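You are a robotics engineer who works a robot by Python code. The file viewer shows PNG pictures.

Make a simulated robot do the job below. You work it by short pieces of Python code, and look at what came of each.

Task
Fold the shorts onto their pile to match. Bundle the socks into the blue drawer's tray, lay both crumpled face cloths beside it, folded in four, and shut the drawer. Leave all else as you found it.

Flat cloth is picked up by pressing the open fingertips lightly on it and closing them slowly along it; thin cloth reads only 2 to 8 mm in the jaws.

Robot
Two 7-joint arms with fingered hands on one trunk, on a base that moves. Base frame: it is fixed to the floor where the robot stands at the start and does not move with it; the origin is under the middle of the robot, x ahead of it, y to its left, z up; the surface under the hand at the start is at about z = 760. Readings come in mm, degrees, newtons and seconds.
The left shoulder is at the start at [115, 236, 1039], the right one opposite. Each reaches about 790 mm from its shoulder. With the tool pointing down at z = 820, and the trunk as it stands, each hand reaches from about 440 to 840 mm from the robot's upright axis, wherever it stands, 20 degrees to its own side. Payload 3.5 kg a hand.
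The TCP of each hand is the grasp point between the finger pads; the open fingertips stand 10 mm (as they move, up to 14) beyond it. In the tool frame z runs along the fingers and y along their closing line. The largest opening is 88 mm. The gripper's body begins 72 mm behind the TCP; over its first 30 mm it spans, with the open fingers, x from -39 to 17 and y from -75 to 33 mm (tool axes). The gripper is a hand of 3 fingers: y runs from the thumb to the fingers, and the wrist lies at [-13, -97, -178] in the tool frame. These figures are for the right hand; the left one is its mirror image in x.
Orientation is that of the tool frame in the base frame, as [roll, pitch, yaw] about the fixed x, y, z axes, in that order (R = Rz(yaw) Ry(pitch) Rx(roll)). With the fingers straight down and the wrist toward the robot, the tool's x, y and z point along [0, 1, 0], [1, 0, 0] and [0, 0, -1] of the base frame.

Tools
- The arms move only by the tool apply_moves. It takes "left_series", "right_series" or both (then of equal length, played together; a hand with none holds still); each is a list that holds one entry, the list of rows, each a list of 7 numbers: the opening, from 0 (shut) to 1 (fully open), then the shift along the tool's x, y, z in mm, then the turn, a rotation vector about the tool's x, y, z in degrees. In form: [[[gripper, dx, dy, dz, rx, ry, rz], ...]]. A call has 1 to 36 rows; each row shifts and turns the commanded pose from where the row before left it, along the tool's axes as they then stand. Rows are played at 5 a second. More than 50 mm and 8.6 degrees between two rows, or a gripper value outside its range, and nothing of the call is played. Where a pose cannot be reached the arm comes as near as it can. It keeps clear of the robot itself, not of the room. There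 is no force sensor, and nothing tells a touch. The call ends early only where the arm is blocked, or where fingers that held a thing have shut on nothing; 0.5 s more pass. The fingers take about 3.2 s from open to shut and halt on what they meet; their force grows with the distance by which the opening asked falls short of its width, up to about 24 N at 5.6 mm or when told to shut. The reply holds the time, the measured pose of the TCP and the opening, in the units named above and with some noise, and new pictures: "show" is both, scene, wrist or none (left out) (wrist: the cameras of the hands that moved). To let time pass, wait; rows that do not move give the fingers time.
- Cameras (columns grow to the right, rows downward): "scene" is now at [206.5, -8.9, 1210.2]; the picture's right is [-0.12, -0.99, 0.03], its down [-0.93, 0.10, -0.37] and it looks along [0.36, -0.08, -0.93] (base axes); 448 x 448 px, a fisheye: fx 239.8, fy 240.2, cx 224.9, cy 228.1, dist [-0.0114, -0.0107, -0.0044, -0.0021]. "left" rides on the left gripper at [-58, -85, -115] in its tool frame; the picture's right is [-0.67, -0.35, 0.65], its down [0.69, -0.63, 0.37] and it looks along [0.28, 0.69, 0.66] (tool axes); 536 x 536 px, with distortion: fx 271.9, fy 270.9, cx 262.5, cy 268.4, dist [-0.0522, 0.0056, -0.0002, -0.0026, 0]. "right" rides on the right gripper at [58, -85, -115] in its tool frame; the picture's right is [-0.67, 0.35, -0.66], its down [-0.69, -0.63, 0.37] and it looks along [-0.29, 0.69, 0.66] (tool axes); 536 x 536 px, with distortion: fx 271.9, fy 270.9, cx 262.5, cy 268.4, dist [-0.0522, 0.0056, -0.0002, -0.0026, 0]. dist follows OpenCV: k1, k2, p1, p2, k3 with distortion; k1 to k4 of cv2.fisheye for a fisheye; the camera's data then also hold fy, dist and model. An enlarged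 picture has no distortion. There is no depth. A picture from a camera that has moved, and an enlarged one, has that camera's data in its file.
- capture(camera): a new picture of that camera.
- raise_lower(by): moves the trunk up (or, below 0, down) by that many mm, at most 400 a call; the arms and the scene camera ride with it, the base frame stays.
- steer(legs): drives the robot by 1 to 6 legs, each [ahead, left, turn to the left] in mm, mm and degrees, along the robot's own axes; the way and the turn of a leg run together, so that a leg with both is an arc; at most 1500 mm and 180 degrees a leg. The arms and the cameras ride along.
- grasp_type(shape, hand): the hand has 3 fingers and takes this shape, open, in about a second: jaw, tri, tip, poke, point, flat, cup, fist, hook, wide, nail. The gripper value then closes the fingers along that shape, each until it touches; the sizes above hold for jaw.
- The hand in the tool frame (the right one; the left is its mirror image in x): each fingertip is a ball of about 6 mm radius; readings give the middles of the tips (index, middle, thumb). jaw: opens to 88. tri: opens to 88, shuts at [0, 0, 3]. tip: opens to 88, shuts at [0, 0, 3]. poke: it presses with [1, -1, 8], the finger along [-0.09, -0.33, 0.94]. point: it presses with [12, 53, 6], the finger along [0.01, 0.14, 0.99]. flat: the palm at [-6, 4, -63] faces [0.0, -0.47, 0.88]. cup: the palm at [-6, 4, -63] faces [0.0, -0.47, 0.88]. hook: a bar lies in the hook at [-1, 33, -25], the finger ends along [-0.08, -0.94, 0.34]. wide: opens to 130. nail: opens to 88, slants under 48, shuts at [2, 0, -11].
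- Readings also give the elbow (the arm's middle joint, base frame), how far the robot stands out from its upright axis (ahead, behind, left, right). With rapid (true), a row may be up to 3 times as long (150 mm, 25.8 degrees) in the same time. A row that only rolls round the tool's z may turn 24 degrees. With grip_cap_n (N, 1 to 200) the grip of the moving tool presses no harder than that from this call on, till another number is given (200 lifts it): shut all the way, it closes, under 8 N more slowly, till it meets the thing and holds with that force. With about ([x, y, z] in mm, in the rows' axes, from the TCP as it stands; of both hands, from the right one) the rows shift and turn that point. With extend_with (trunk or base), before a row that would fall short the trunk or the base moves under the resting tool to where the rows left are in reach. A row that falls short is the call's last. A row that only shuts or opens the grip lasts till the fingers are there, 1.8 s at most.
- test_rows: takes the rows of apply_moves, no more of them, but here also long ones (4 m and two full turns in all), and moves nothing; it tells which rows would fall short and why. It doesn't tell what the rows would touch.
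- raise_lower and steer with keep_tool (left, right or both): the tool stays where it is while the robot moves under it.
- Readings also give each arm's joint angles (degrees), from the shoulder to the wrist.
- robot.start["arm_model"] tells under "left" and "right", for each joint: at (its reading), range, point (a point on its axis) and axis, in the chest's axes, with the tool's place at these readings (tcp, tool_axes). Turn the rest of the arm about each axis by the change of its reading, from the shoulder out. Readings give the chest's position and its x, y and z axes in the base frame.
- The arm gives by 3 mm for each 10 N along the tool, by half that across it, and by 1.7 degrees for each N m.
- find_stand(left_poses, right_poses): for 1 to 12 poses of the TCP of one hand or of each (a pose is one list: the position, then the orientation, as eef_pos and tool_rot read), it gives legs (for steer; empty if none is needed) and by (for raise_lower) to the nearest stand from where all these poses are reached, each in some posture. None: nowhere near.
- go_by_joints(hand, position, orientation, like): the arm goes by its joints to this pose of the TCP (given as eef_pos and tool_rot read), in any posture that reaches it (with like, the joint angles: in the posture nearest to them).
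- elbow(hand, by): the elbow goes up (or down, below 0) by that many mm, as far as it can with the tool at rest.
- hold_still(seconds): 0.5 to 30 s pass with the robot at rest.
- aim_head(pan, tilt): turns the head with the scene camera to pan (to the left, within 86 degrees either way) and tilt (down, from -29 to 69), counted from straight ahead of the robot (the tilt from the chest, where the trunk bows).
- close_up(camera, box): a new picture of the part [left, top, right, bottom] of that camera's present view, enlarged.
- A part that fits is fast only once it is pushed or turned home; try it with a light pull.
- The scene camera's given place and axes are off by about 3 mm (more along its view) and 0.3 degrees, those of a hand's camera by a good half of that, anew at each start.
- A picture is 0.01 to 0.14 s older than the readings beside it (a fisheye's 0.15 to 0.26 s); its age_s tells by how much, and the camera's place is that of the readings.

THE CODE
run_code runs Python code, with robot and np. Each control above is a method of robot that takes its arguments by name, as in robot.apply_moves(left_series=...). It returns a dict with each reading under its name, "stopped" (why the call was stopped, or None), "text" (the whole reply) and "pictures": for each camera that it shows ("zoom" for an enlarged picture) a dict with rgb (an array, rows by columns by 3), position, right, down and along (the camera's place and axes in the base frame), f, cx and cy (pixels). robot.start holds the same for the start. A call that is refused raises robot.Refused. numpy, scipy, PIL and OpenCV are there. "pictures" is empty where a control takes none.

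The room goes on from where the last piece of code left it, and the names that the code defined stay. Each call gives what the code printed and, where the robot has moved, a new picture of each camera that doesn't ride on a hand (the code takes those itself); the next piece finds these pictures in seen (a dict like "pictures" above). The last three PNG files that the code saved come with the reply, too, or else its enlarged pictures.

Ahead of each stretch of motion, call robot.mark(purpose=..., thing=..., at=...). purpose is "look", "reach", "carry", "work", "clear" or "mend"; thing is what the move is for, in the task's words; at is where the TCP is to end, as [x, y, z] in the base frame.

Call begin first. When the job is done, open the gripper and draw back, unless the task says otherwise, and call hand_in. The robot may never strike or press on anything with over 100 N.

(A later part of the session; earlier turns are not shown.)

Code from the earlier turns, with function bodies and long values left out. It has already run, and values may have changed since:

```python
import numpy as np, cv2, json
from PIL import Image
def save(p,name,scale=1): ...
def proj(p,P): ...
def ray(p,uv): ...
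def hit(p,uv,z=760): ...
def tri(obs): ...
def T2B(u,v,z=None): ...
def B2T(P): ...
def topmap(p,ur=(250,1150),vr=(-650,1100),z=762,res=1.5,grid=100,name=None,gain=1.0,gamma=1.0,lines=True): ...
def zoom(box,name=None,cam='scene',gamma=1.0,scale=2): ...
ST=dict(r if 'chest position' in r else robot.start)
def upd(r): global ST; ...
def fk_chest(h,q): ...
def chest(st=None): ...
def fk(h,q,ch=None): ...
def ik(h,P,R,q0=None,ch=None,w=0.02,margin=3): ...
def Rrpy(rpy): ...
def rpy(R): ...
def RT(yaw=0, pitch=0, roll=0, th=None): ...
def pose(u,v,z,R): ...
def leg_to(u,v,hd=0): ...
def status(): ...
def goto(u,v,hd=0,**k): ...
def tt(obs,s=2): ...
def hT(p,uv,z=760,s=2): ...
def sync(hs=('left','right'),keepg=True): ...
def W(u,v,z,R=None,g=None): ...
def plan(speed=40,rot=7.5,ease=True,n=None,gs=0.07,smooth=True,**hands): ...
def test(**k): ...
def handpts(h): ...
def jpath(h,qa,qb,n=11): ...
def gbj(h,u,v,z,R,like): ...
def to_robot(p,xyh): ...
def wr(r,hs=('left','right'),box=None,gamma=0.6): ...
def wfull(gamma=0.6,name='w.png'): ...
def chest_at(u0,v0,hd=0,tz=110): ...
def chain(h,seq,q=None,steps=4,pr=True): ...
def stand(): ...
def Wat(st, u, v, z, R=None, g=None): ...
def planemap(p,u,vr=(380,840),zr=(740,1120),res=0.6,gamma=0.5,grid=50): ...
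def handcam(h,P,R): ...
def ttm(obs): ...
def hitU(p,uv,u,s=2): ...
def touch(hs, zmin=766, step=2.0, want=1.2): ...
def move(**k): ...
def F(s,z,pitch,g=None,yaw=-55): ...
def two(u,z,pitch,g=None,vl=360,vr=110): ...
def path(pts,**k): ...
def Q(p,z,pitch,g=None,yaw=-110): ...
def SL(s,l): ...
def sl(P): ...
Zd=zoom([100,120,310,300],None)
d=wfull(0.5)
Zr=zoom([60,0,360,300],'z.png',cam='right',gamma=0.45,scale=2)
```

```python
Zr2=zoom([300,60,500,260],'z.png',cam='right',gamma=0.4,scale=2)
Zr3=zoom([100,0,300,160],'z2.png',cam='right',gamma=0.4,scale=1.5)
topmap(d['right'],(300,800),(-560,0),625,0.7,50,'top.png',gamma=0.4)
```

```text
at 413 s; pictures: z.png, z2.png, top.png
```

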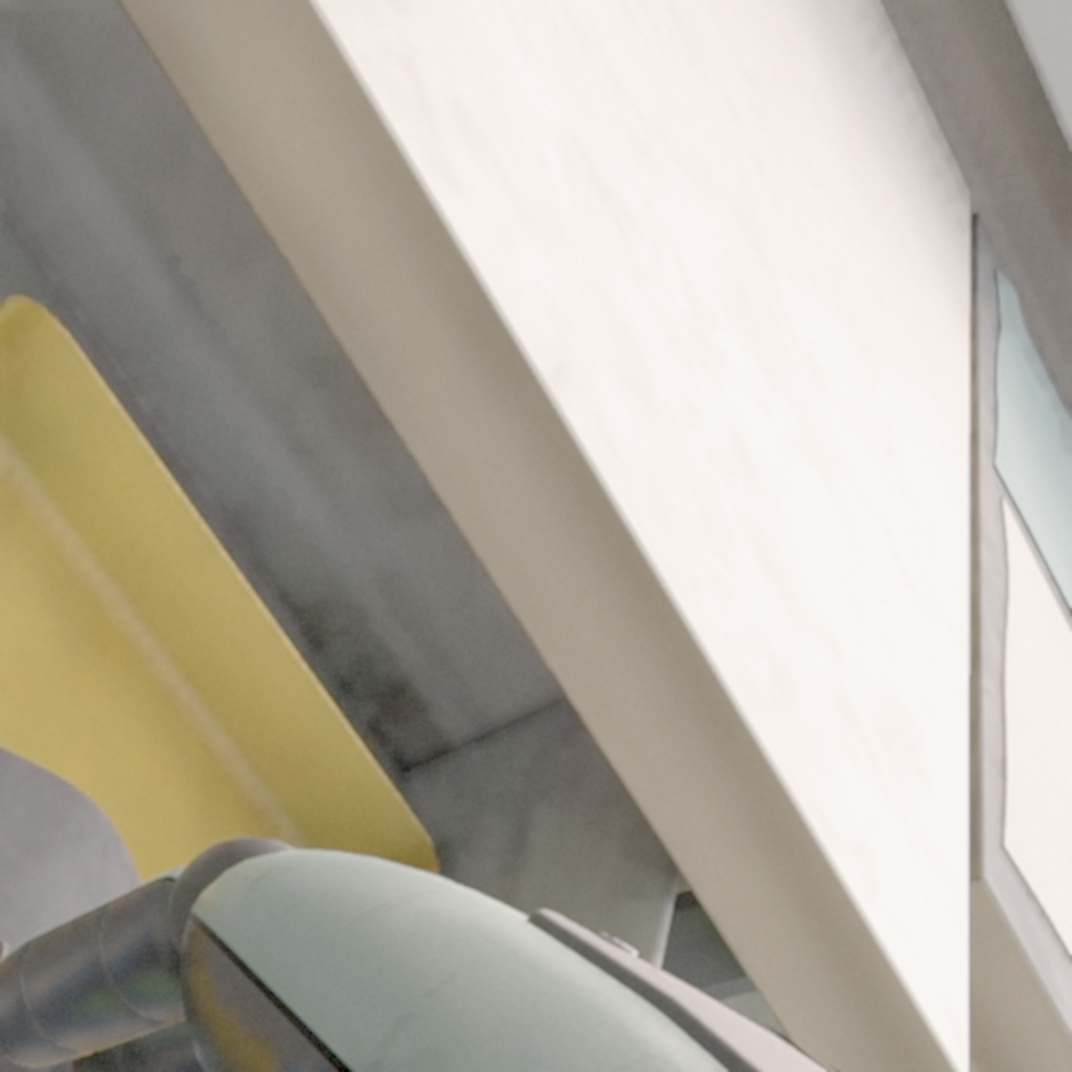

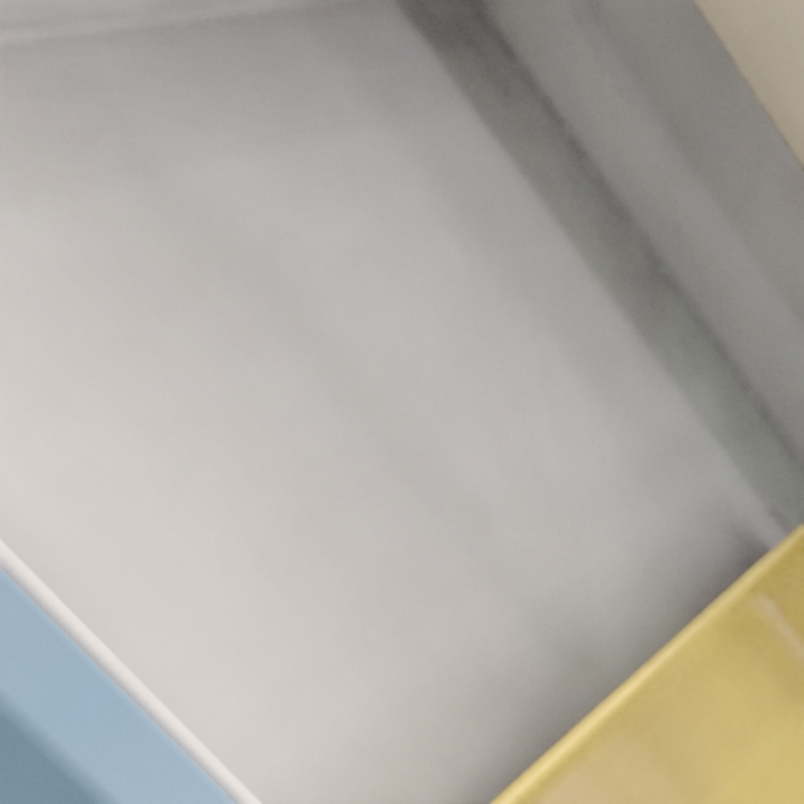

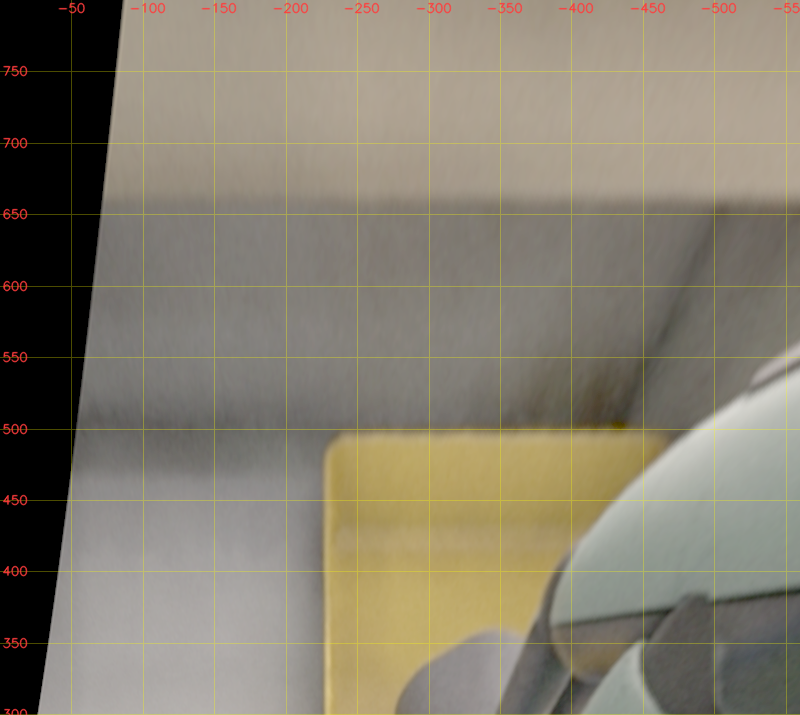

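```python
for u in (104,92,80,68,56):
    r=move(right=[W(u,-300,722,RT(0,-14))],speed=7,ease=False)
    e=B2T(ST['right_eef_pos'])[0]-u
    if e>7.5 or r['stopped']: break
Zd=zoom([95,110,320,310],None)
topmap(Zd,(20,450),(-500,50),732,0.55,50,'top.png',gamma=0.7)
```

```text
right at [ 109.1 -301.   722.2] err [ 5.1 -1.   0.2] 0.5 gap 38.0 tips [[4.7, 25.0, 3.3], [-9.7, 25.4, 3.4], [0.2, -25.1, 2.3]] elbow [-104.4 -552.8  944. ] t 413.5
right at [  97.1 -300.9  722. ] err [ 5.1 -0.9  0. ] 0.6 gap 35.6 tips [[5.0, 23.6, 5.0], [-9.5, 23.8, 3.1], [0.2, -25.1, 2.3]] elbow [-110.4 -556.7  944. ] t 414.5
right at [  84.9 -301.   722.1] err [ 4.9 -1.   0.1] 0.5 gap 36.6 tips [[5.1, 23.9, 3.1], [-9.5, 23.8, 3.1], [0.2, -25.1, 2.3]] elbow [-115.5 -561.1  944. ] t 415.4
right at [  73.4 -300.9  721.8] err [ 5.4 -0.9 -0.2] 0.6 gap 38.0 tips [[5.3, 24.2, 2.9], [-10.5, 24.8, 3.1], [0.2, -25.1, 2.3]] elbow [-121.1 -564.2  944. ] t 416.2
right at [  61.2 -301.   721.9] err [ 5.2 -1.  -0.1] 0.6 gap 38.0 tips [[5.3, 24.2, 2.9], [-9.3, 25.1, 3.0], [0.2, -25.1, 2.3]] elbow [-126.7 -567.2  944. ] t 416.9
at 417 s; pictures: scene, top.png
```

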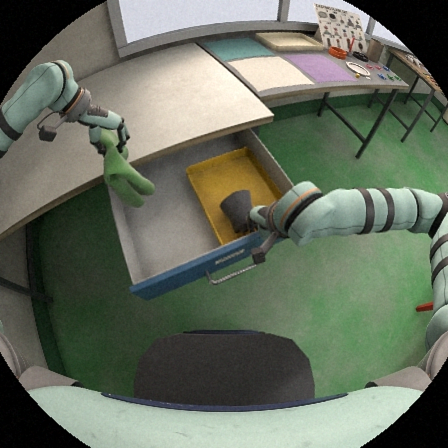

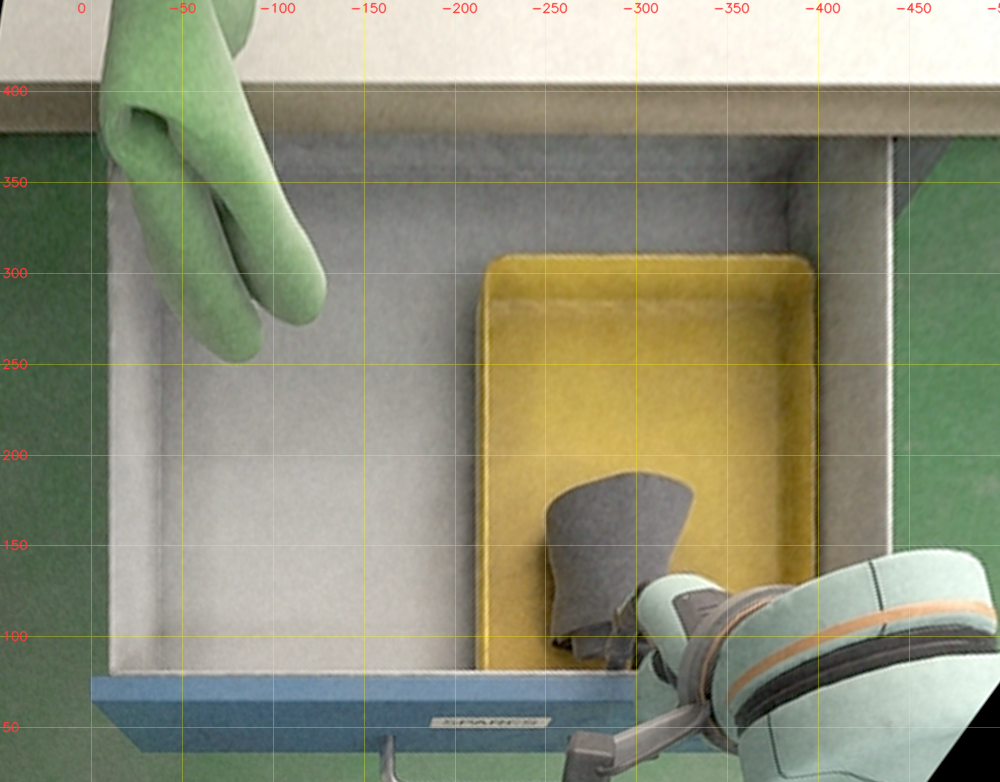

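```python
robot.mark(purpose='carry',thing='green face cloth',at=list(T2B(322,-96,658)))
PL=[W(294,-80,880,RT(-90,-14)),W(280,-120,865,RT(-90,-8)),W(276,-175,825,RT(-90,4))]
PR=[W(65,-300,730,RT(0,-14)),W(66,-305,775,RT(0,-12)),W(85,-385,830,RT(14,0))]
t=test(left=PL,right=PR,speed=20); print(t['text'][:40])
if 'every row' in t['text']:
    r=move(left=PL,right=PR,speed=18,rot=5)
    d=wfull(0.6)
    Zd=zoom([110,100,290,280],'z.png',gamma=0.7)
```

```text
10 rows: every row is in reach
left fingertips at the last pose, as now bent (base frame): [[324.0, -67.0, 821.0], [338.0, -63.0, 821.0], [321.0, -46.0, 820.0]]
right fingertips at the last pose, as now bent (base frame): [[246.0, -302.0, 825.0], [254.0, -314.0, 825.0], [209.0, -336.0, 826.0]]
every row is in reach
left fingertips at
left at [ 277.5 -175.4  823.3] err [ 1.5 -0.4 -1.7] 0.4 gap 11.2 tips [[-4.8, 12.4, 3.1], [9.5, 13.6, 3.7], [0.4, -7.5, 1.1]] elbow [205.9 208.5 965. ] t 420.2
right at [  86.9 -384.6  827.8] err [ 1.9  0.4 -2.2] 0.2 gap 36.0 tips [[5.2, 23.7, 3.1], [-9.3, 23.9, 3.3], [0.2, -25.1, 2.3]] elbow [-219.1 -614.2 1015. ] t 420.2
at 420 s; pictures: scene, w.png, z.png
```

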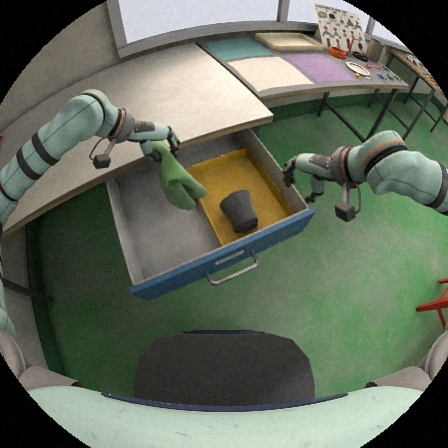

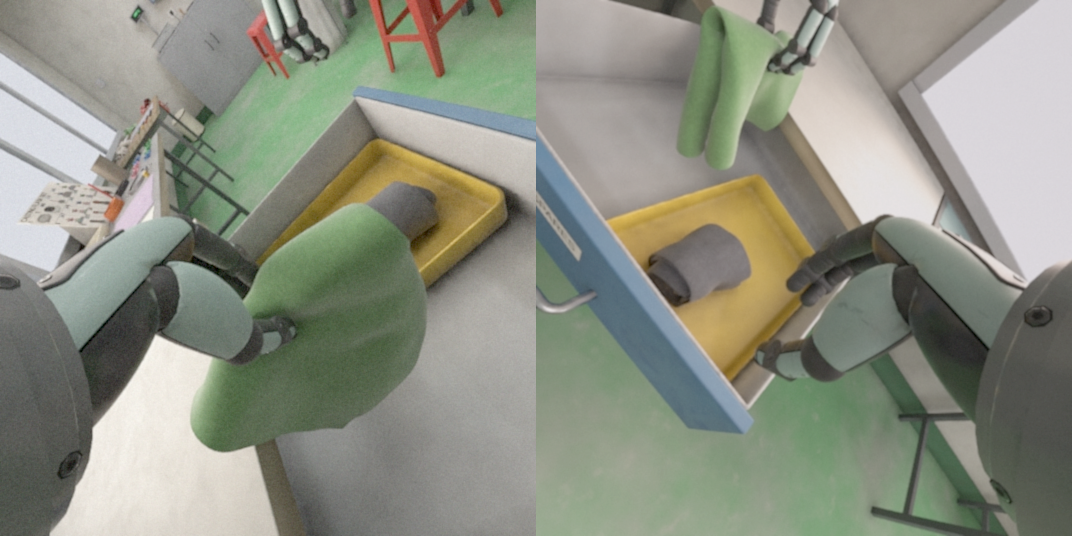

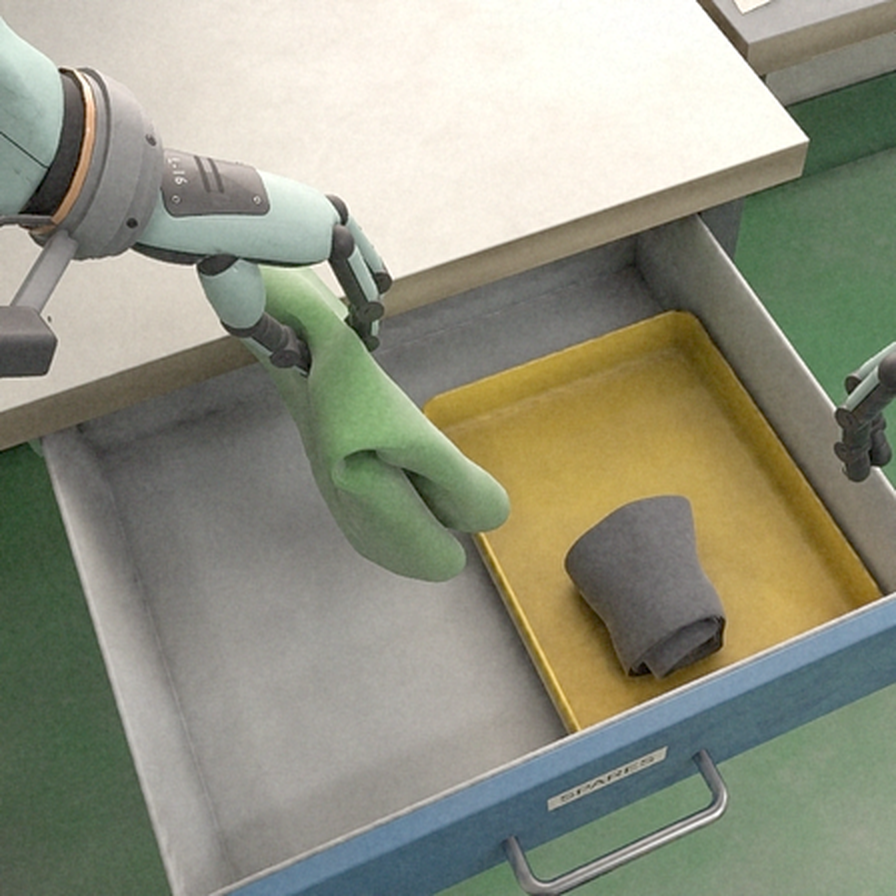

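```python
Zr=zoom([110,0,310,200],'z2.png',cam='right',gamma=0.6)
pr=d['right']; pl=d['left']
print('near top',ttm([(pr,(715-536,8),1),(Zd,(338,468),2)]), ttm([(pl,(409,242),1),(Zd,(336,470),2)]))
print('near bottom A',ttm([(pr,(689-536,152),1),(Zd,(445,565),2)]))
print('near bottom B',ttm([(pr,(719-536,165),1),(Zd,(492,515),2)]))
print('far top',ttm([(pl,(215,445),1),(Zd,(275,268),2)]))
for z in (700,715,730): print(z,hT(pr,(765-536,129),z,1).round(0),hT(pl,(340,428),z,1).round(0))
```

```text
near top (array([ 204.9, -158.5,  836.8]), [3.3, 3.3]) (array([ 204.7, -154.4,  829.4]), [1.9, 1.9])
near bottom A (array([ 220. , -196.3,  698.9]), [3.2, 3.2])
near bottom B (array([ 226.9, -231.4,  720.1]), [3.4, 3.4])
far top (array([ 421.1, -172.9,  755.9]), [1.4, 1.4])
700 [ 395. -177.  700.] [ 333. -145.  700.]
715 [ 370. -188.  715.] [ 326. -141.  715.]
730 [ 345. -198.  730.] [ 318. -137.  730.]
at 420 s; pictures: z2.png
```

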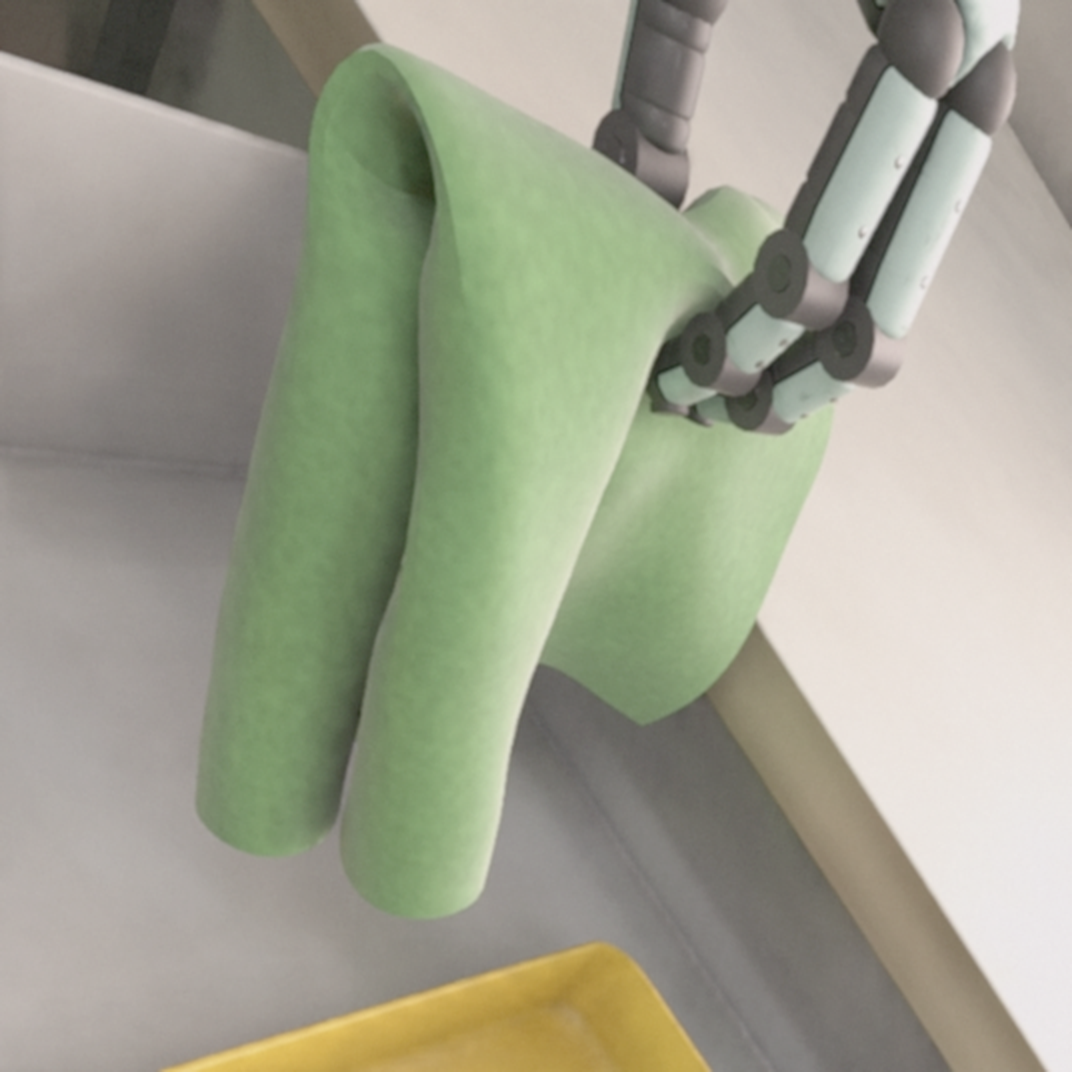

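```python
P1=[W(279,-188,790,RT(-90,18)),W(281,-186,755,RT(-90,28)),W(294,-168,722,RT(-90,26)),W(315,-140,702,RT(-90,18))]
P2=[W(322,-110,680,RT(-90,6)),W(322,-86,660,RT(-90,-8))]
t=test(left=P1+P2,speed=20); print(t['text'][:40])
if 'every row' in t['text']:
    r=move(left=P1,speed=14,rot=5)
    Zr=zoom([110,0,330,220],'z2.png',cam='right',gamma=0.6)
    Zd=zoom([110,110,270,270],'z.png',gamma=0.7)
```

```text
14 rows: every row is in reach
left fingertips at the last pose, as now bent (base frame): [[333.0, 33.0, 653.0], [346.0, 38.0, 652.0], [329.0, 54.0, 658.0]]
every row is in reach
left fingertips at
left at [ 317.9 -140.3  700.4] err [ 2.9 -0.3 -1.6] 0.3 gap 10.9 tips [[-3.8, 13.7, 3.3], [8.7, 13.9, 4.2], [-0.9, -7.5, 0.4]] elbow [152.5 236.4 869. ] t 423.2
at 423 s; pictures: scene, z2.png, z.png
```

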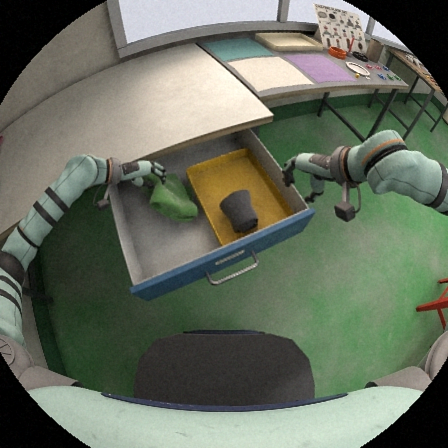

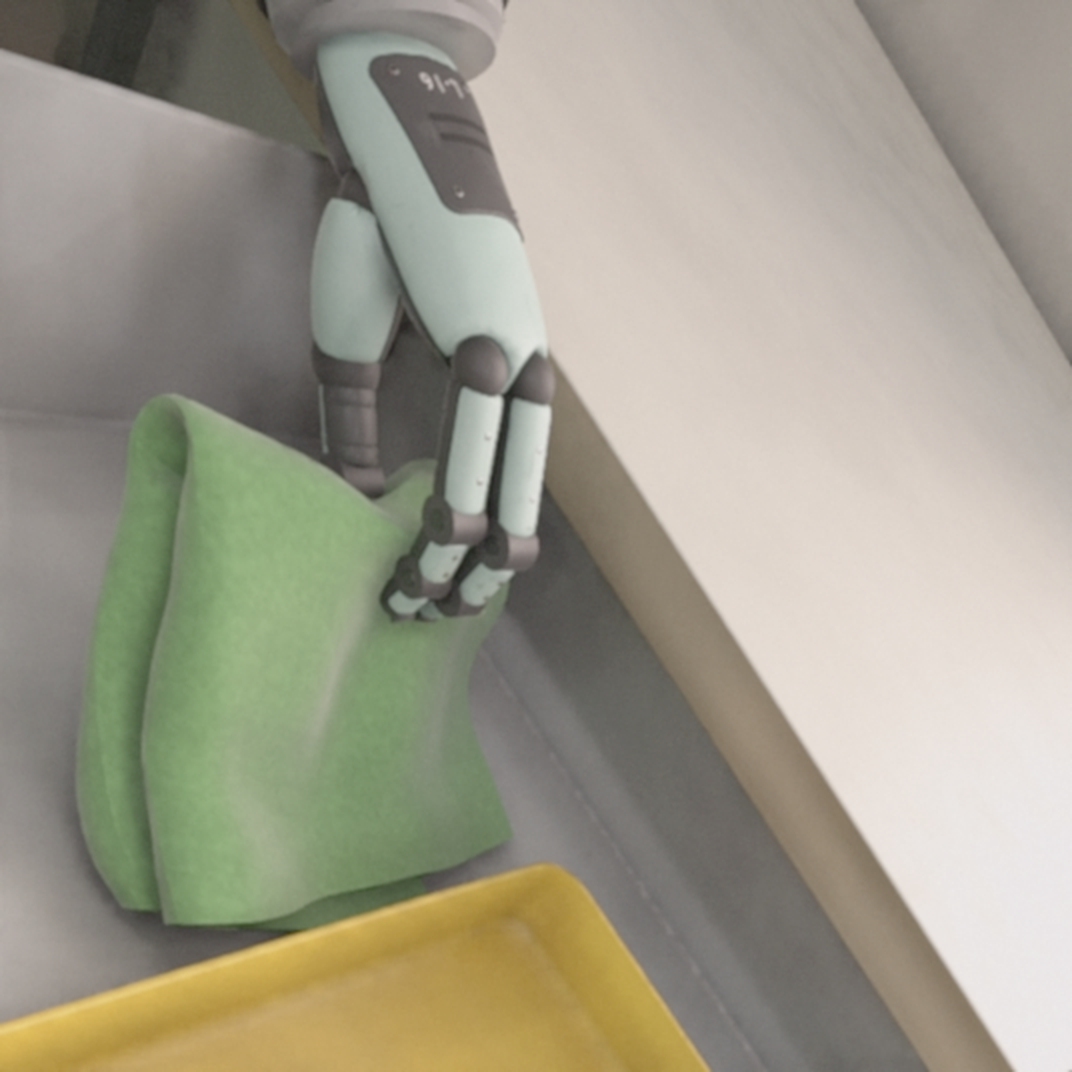

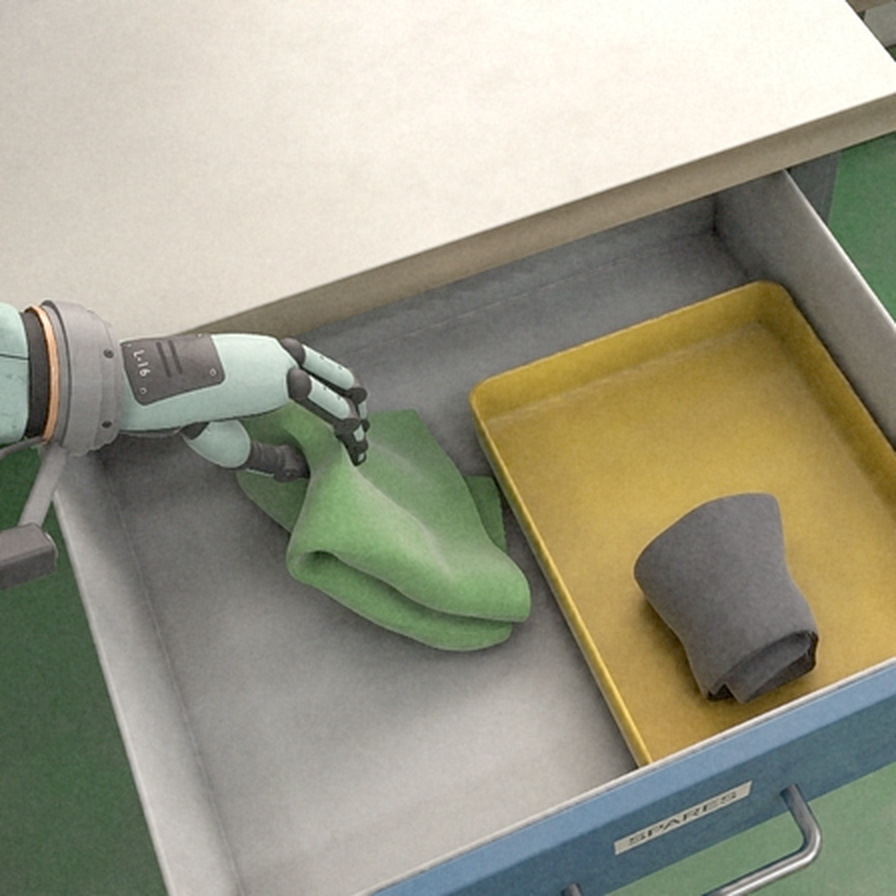

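```python
P2=[W(320,-110,680,RT(-90,6)),W(320,-82,660,RT(-90,-8))]
r=move(left=P2,speed=12,rot=5)
Zr=zoom([110,0,330,220],'z2.png',cam='right',gamma=0.6)
Zd=zoom([110,130,230,250],'z.png',gamma=0.7)
Zl=zoom([140,100,520,480],'z3.png',cam='left',gamma=0.6,scale=1.6)
```

```text
left at [322.9 -81.5 657.9] err [ 2.9  0.5 -2.1] 0.1 gap 9.2 tips [[-4.0, 11.6, 2.9], [8.6, 11.3, 2.9], [0.3, -8.6, 1.6]] elbow [178.2 227.7 905. ] t 425.3
at 425 s; pictures: scene, z2.png, z.png, z3.png
```

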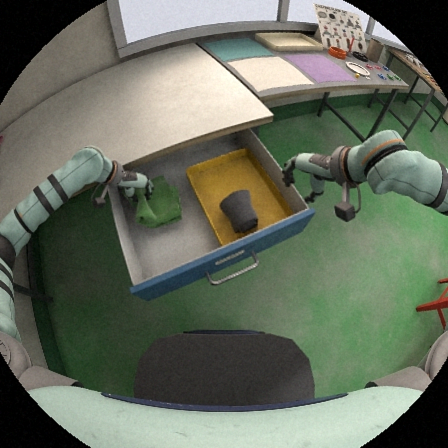

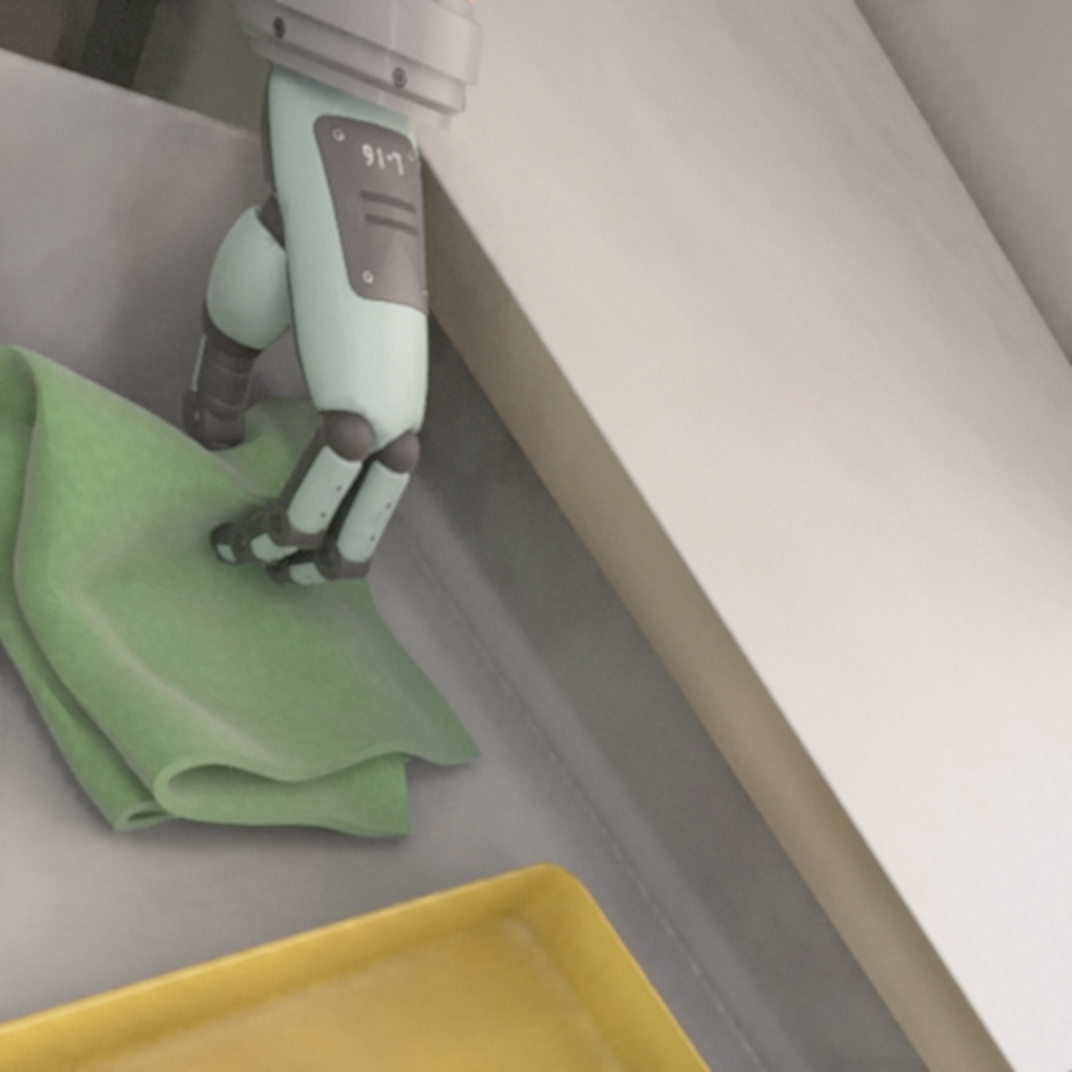

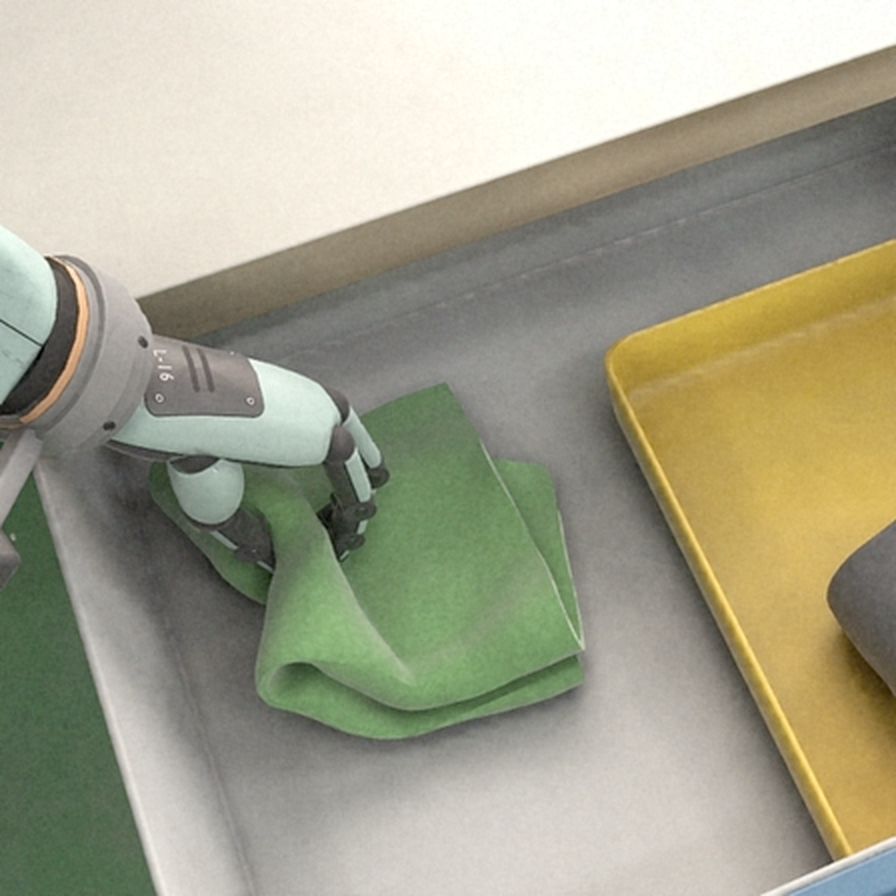

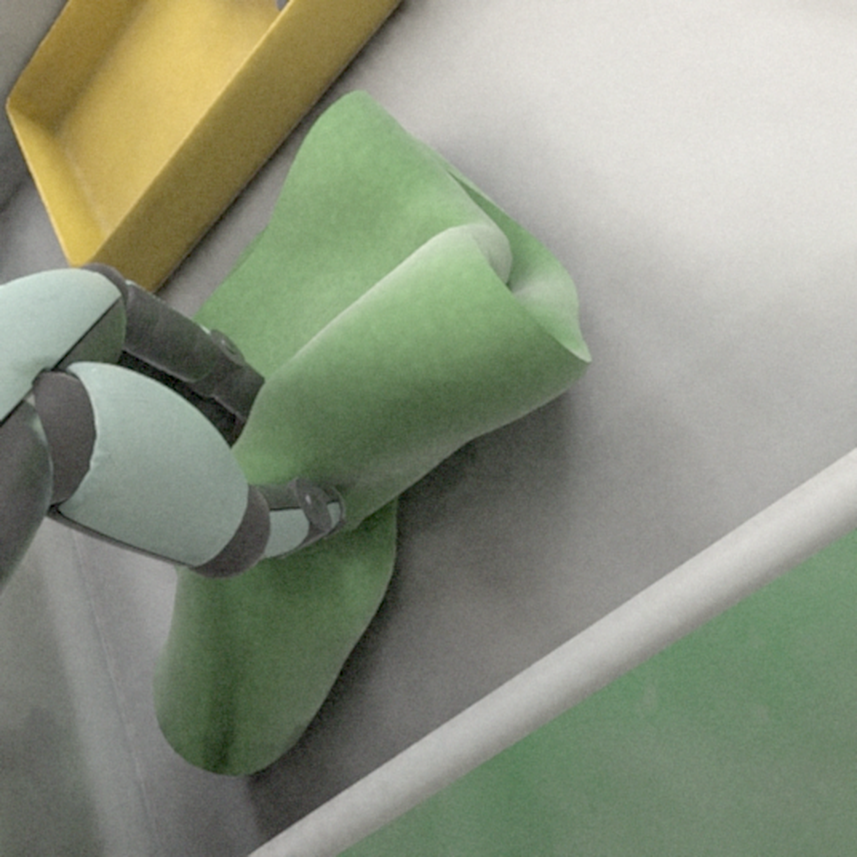

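```python
robot.mark(purpose='clear',thing='green face cloth',at=list(T2B(290,-30,850)))
r=move(left=[W(320,-79,661,RT(-90,-12),0.28),W(319,-72,682,RT(-90,-15),0.42)],speed=10,rot=5,gs=0.07,ease=False)
r=move(left=[W(314,-70,740,RT(-90,-14),0.45),W(300,-50,810,RT(-85,-10),0.45)],speed=24,rot=5)
Zr=zoom([80,0,300,220],'z2.png',cam='right',gamma=0.6)
Zd=zoom([110,140,210,240],'z.png',gamma=0.7)
Zl=zoom([200,200,500,500],'z3.png',cam='left',gamma=0.6,scale=2)
```

```text
left at [321.3 -72.  679.9] err [ 2.3 -0.  -2.1] 0.2 gap 36.0 tips [[-4.4, 25.0, 4.0], [8.6, 23.7, 2.9], [0.2, -24.6, 1.9]] elbow [188.3 223.5 926. ] t 427.1
left at [301.3 -50.  808.5] err [ 1.3  0.  -1.5] 0.2 gap 38.6 tips [[-4.4, 25.0, 4.0], [8.9, 25.0, 3.6], [-1.0, -25.9, 1.6]] elbow [ 179.   276.2 1001. ] t 429.1
at 429 s; pictures: scene, z2.png, z.png, z3.png
```

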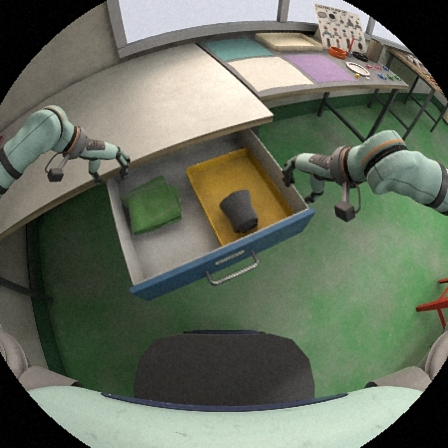

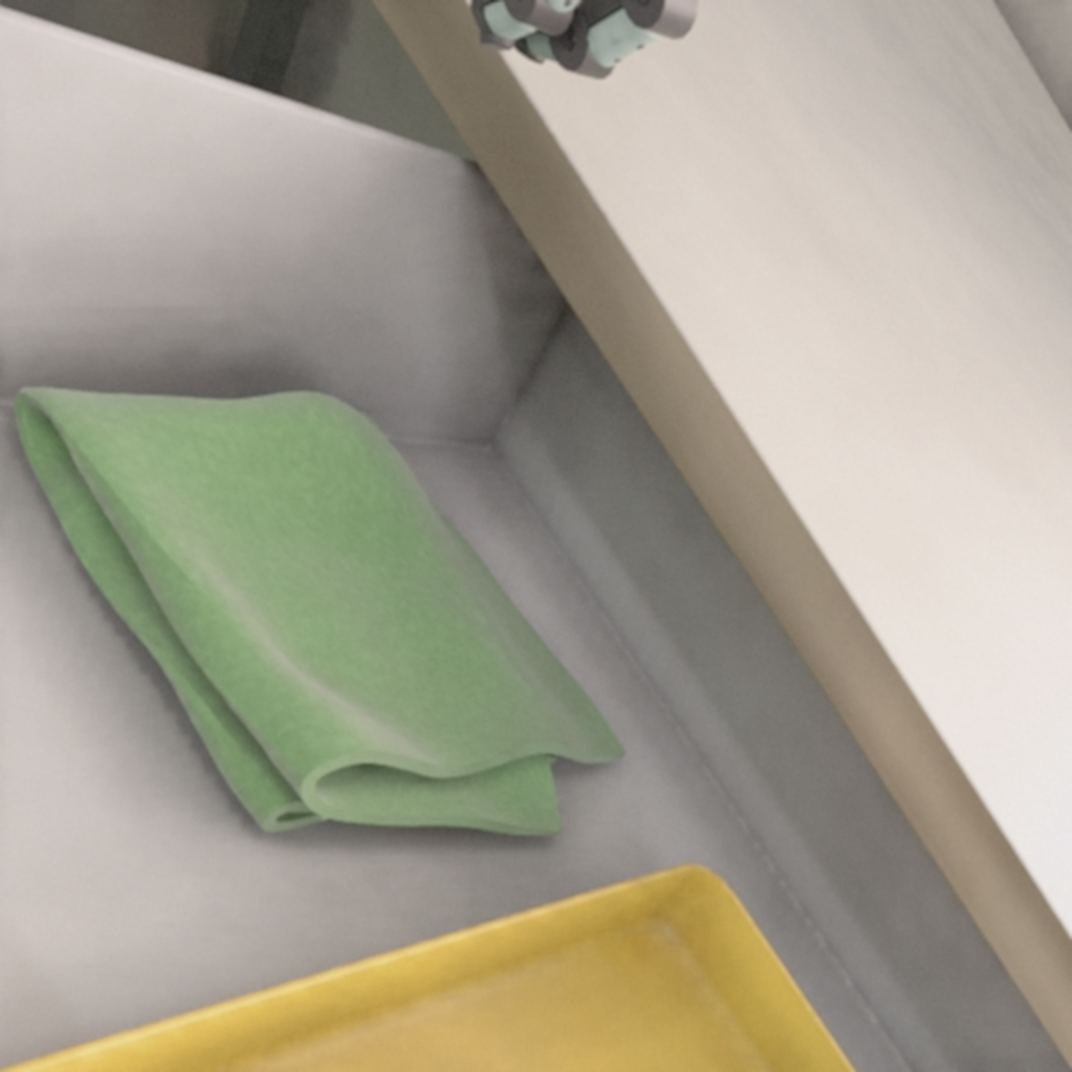

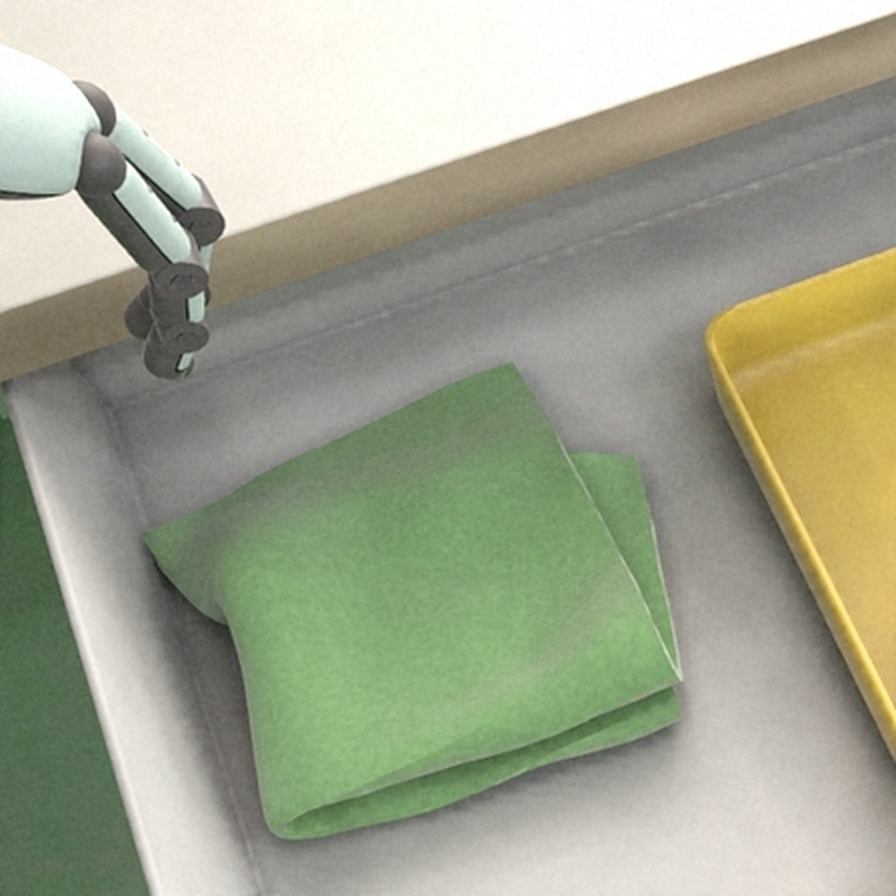

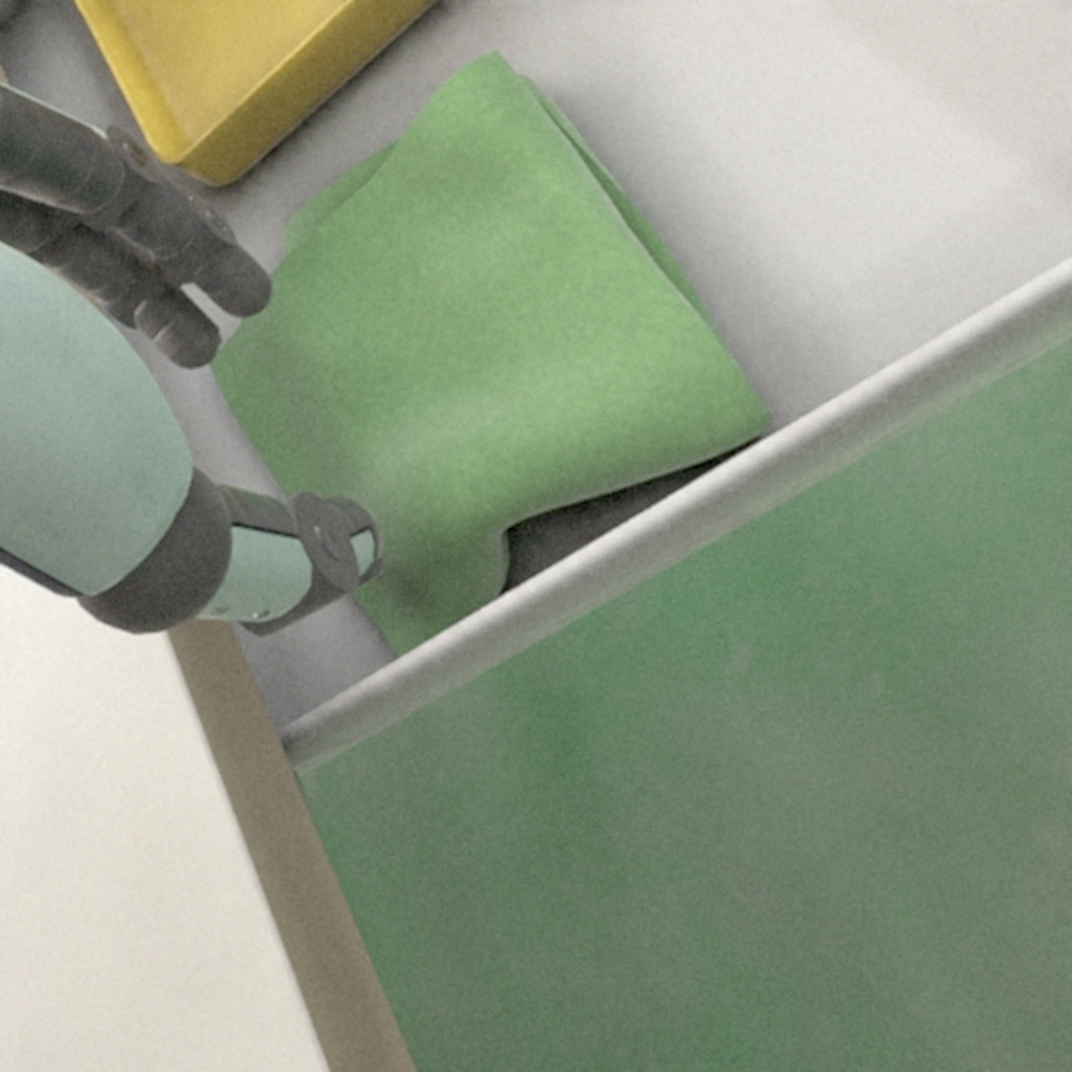

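```python
topmap(Zd,(200,460),(-240,0),640,0.3,50,'top.png',gamma=0.7)
for nm,a,b in [('top far corner',(624,754),(513,364)),('inner corner',(560,826),(637,459)),('near top',(305,800),(682,680)),('near low',(268,828),(679,719)),('centre',(22,392),(283,830))]:
    X,e=ttm([(Zr,a,2),(Zd,b,2)]); print(nm,X.round(0),e)
print(ttm([(Zl,(508,530),2),(Zd,(228,624),2)]))
Z4=zoom([115,185,160,235],'z4.png',gamma=0.6)
```

```text
top far corner [ 409. -162.  623.] [1.2, 1.2]
inner corner [ 341. -190.  631.] [1.7, 1.7]
near top [ 239. -171.  643.] [1.7, 1.7]
near low [ 237. -165.  622.] [2.3, 2.3]
centre [246. -29. 637.] [1.9, 1.9]
(array([321.6, -36.8, 651. ]), [2.5, 2.5])
at 429 s; pictures: top.png, z4.png
```

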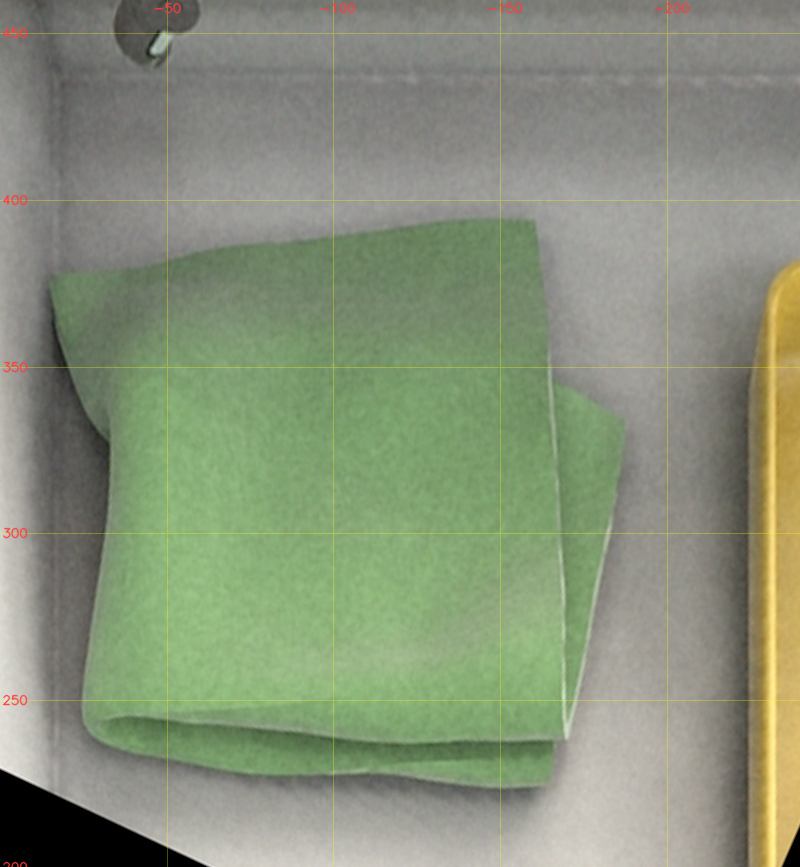

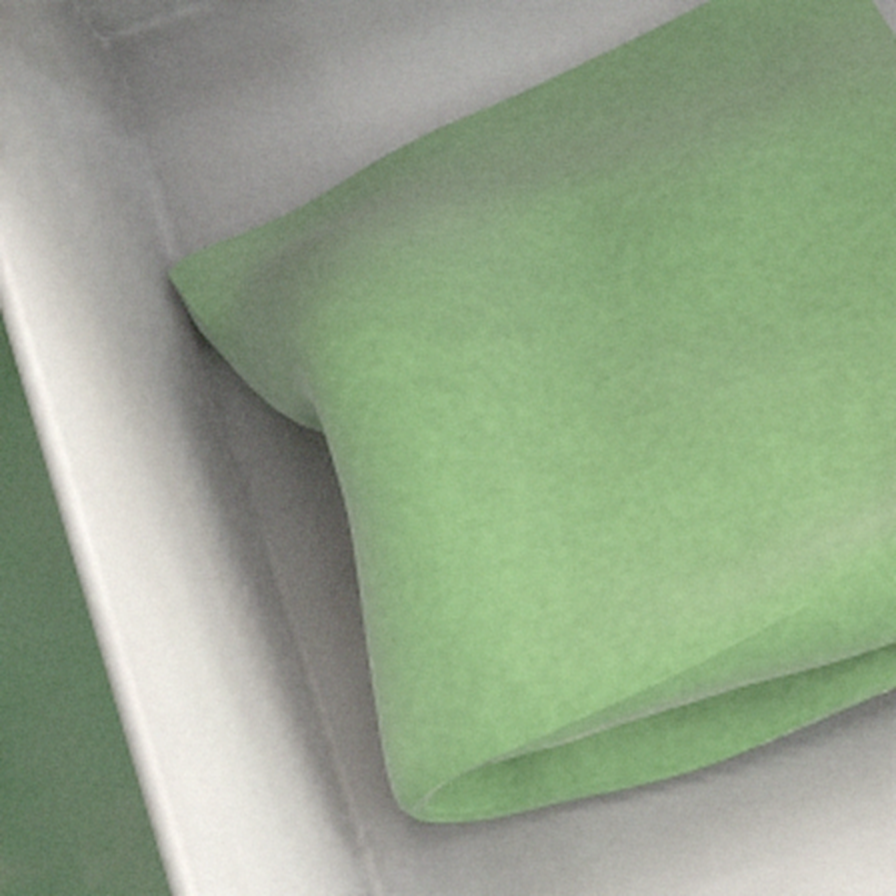

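```python
def toolmap(p,h,xplane=0,yr=(-160,90),zr=(-220,30),res=0.3,name='t.png',gamma=0.7):
    P0=np.array(ST[h+'_eef_pos']); R=Rrpy(ST[h+'_tool_rot'])
    ys=np.arange(yr[0],yr[1],res); zs=np.arange(zr[0],zr[1],res); Y,Zz=np.meshgrid(ys,zs)
    P=P0+np.stack([np.full_like(Y,xplane),Y,Zz],-1)@R.T
    uv=proj(p,P).astype(np.float32); im=cv2.remap(np.asarray(p['rgb']).astype(np.uint8),uv[...,0],uv[...,1],cv2.INTER_CUBIC)
    im=((im/255.)**gamma*255).astype(np.uint8); ov=im.copy()
    for y in range(int(np.ceil(yr[0]/20)*20),yr[1],20):
        x=int((y-yr[0])/res); cv2.line(ov,(x,0),(x,im.shape[0]),(255,255,0),1); cv2.putText(im,str(y),(x-12,12),0,0.4,(255,0,0),1); cv2.putText(ov,str(y),(x-12,12),0,0.4,(255,0,0),1)
    for z in range(int(np.ceil(zr[0]/20)*20),zr[1],20):
        y=int((z-zr[0])/res); cv2.line(ov,(0,y),(im.shape[1],y),(255,255,0),1); cv2.putText(im,str(z),(2,y+4),0,0.4,(255,0,0),1); cv2.putText(ov,str(z),(2,y+4),0,0.4,(255,0,0),1)
    Image.fromarray(cv2.addWeighted(ov,0.4,im,0.6,0)).save(name)
Zh=zoom([20,85,150,215],None)
toolmap(Zh,'left',5)
print(Rrpy(ST['left_tool_rot']).T@(np.array(Zh['position'])-np.array(ST['left_eef_pos'])))
Zr=zoom([130,110,230,210],'z2.png',cam='right',gamma=0.6)
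```

```text
[-390.3   -8.4 -399.6]
at 429 s; pictures: t.png, z2.png
```

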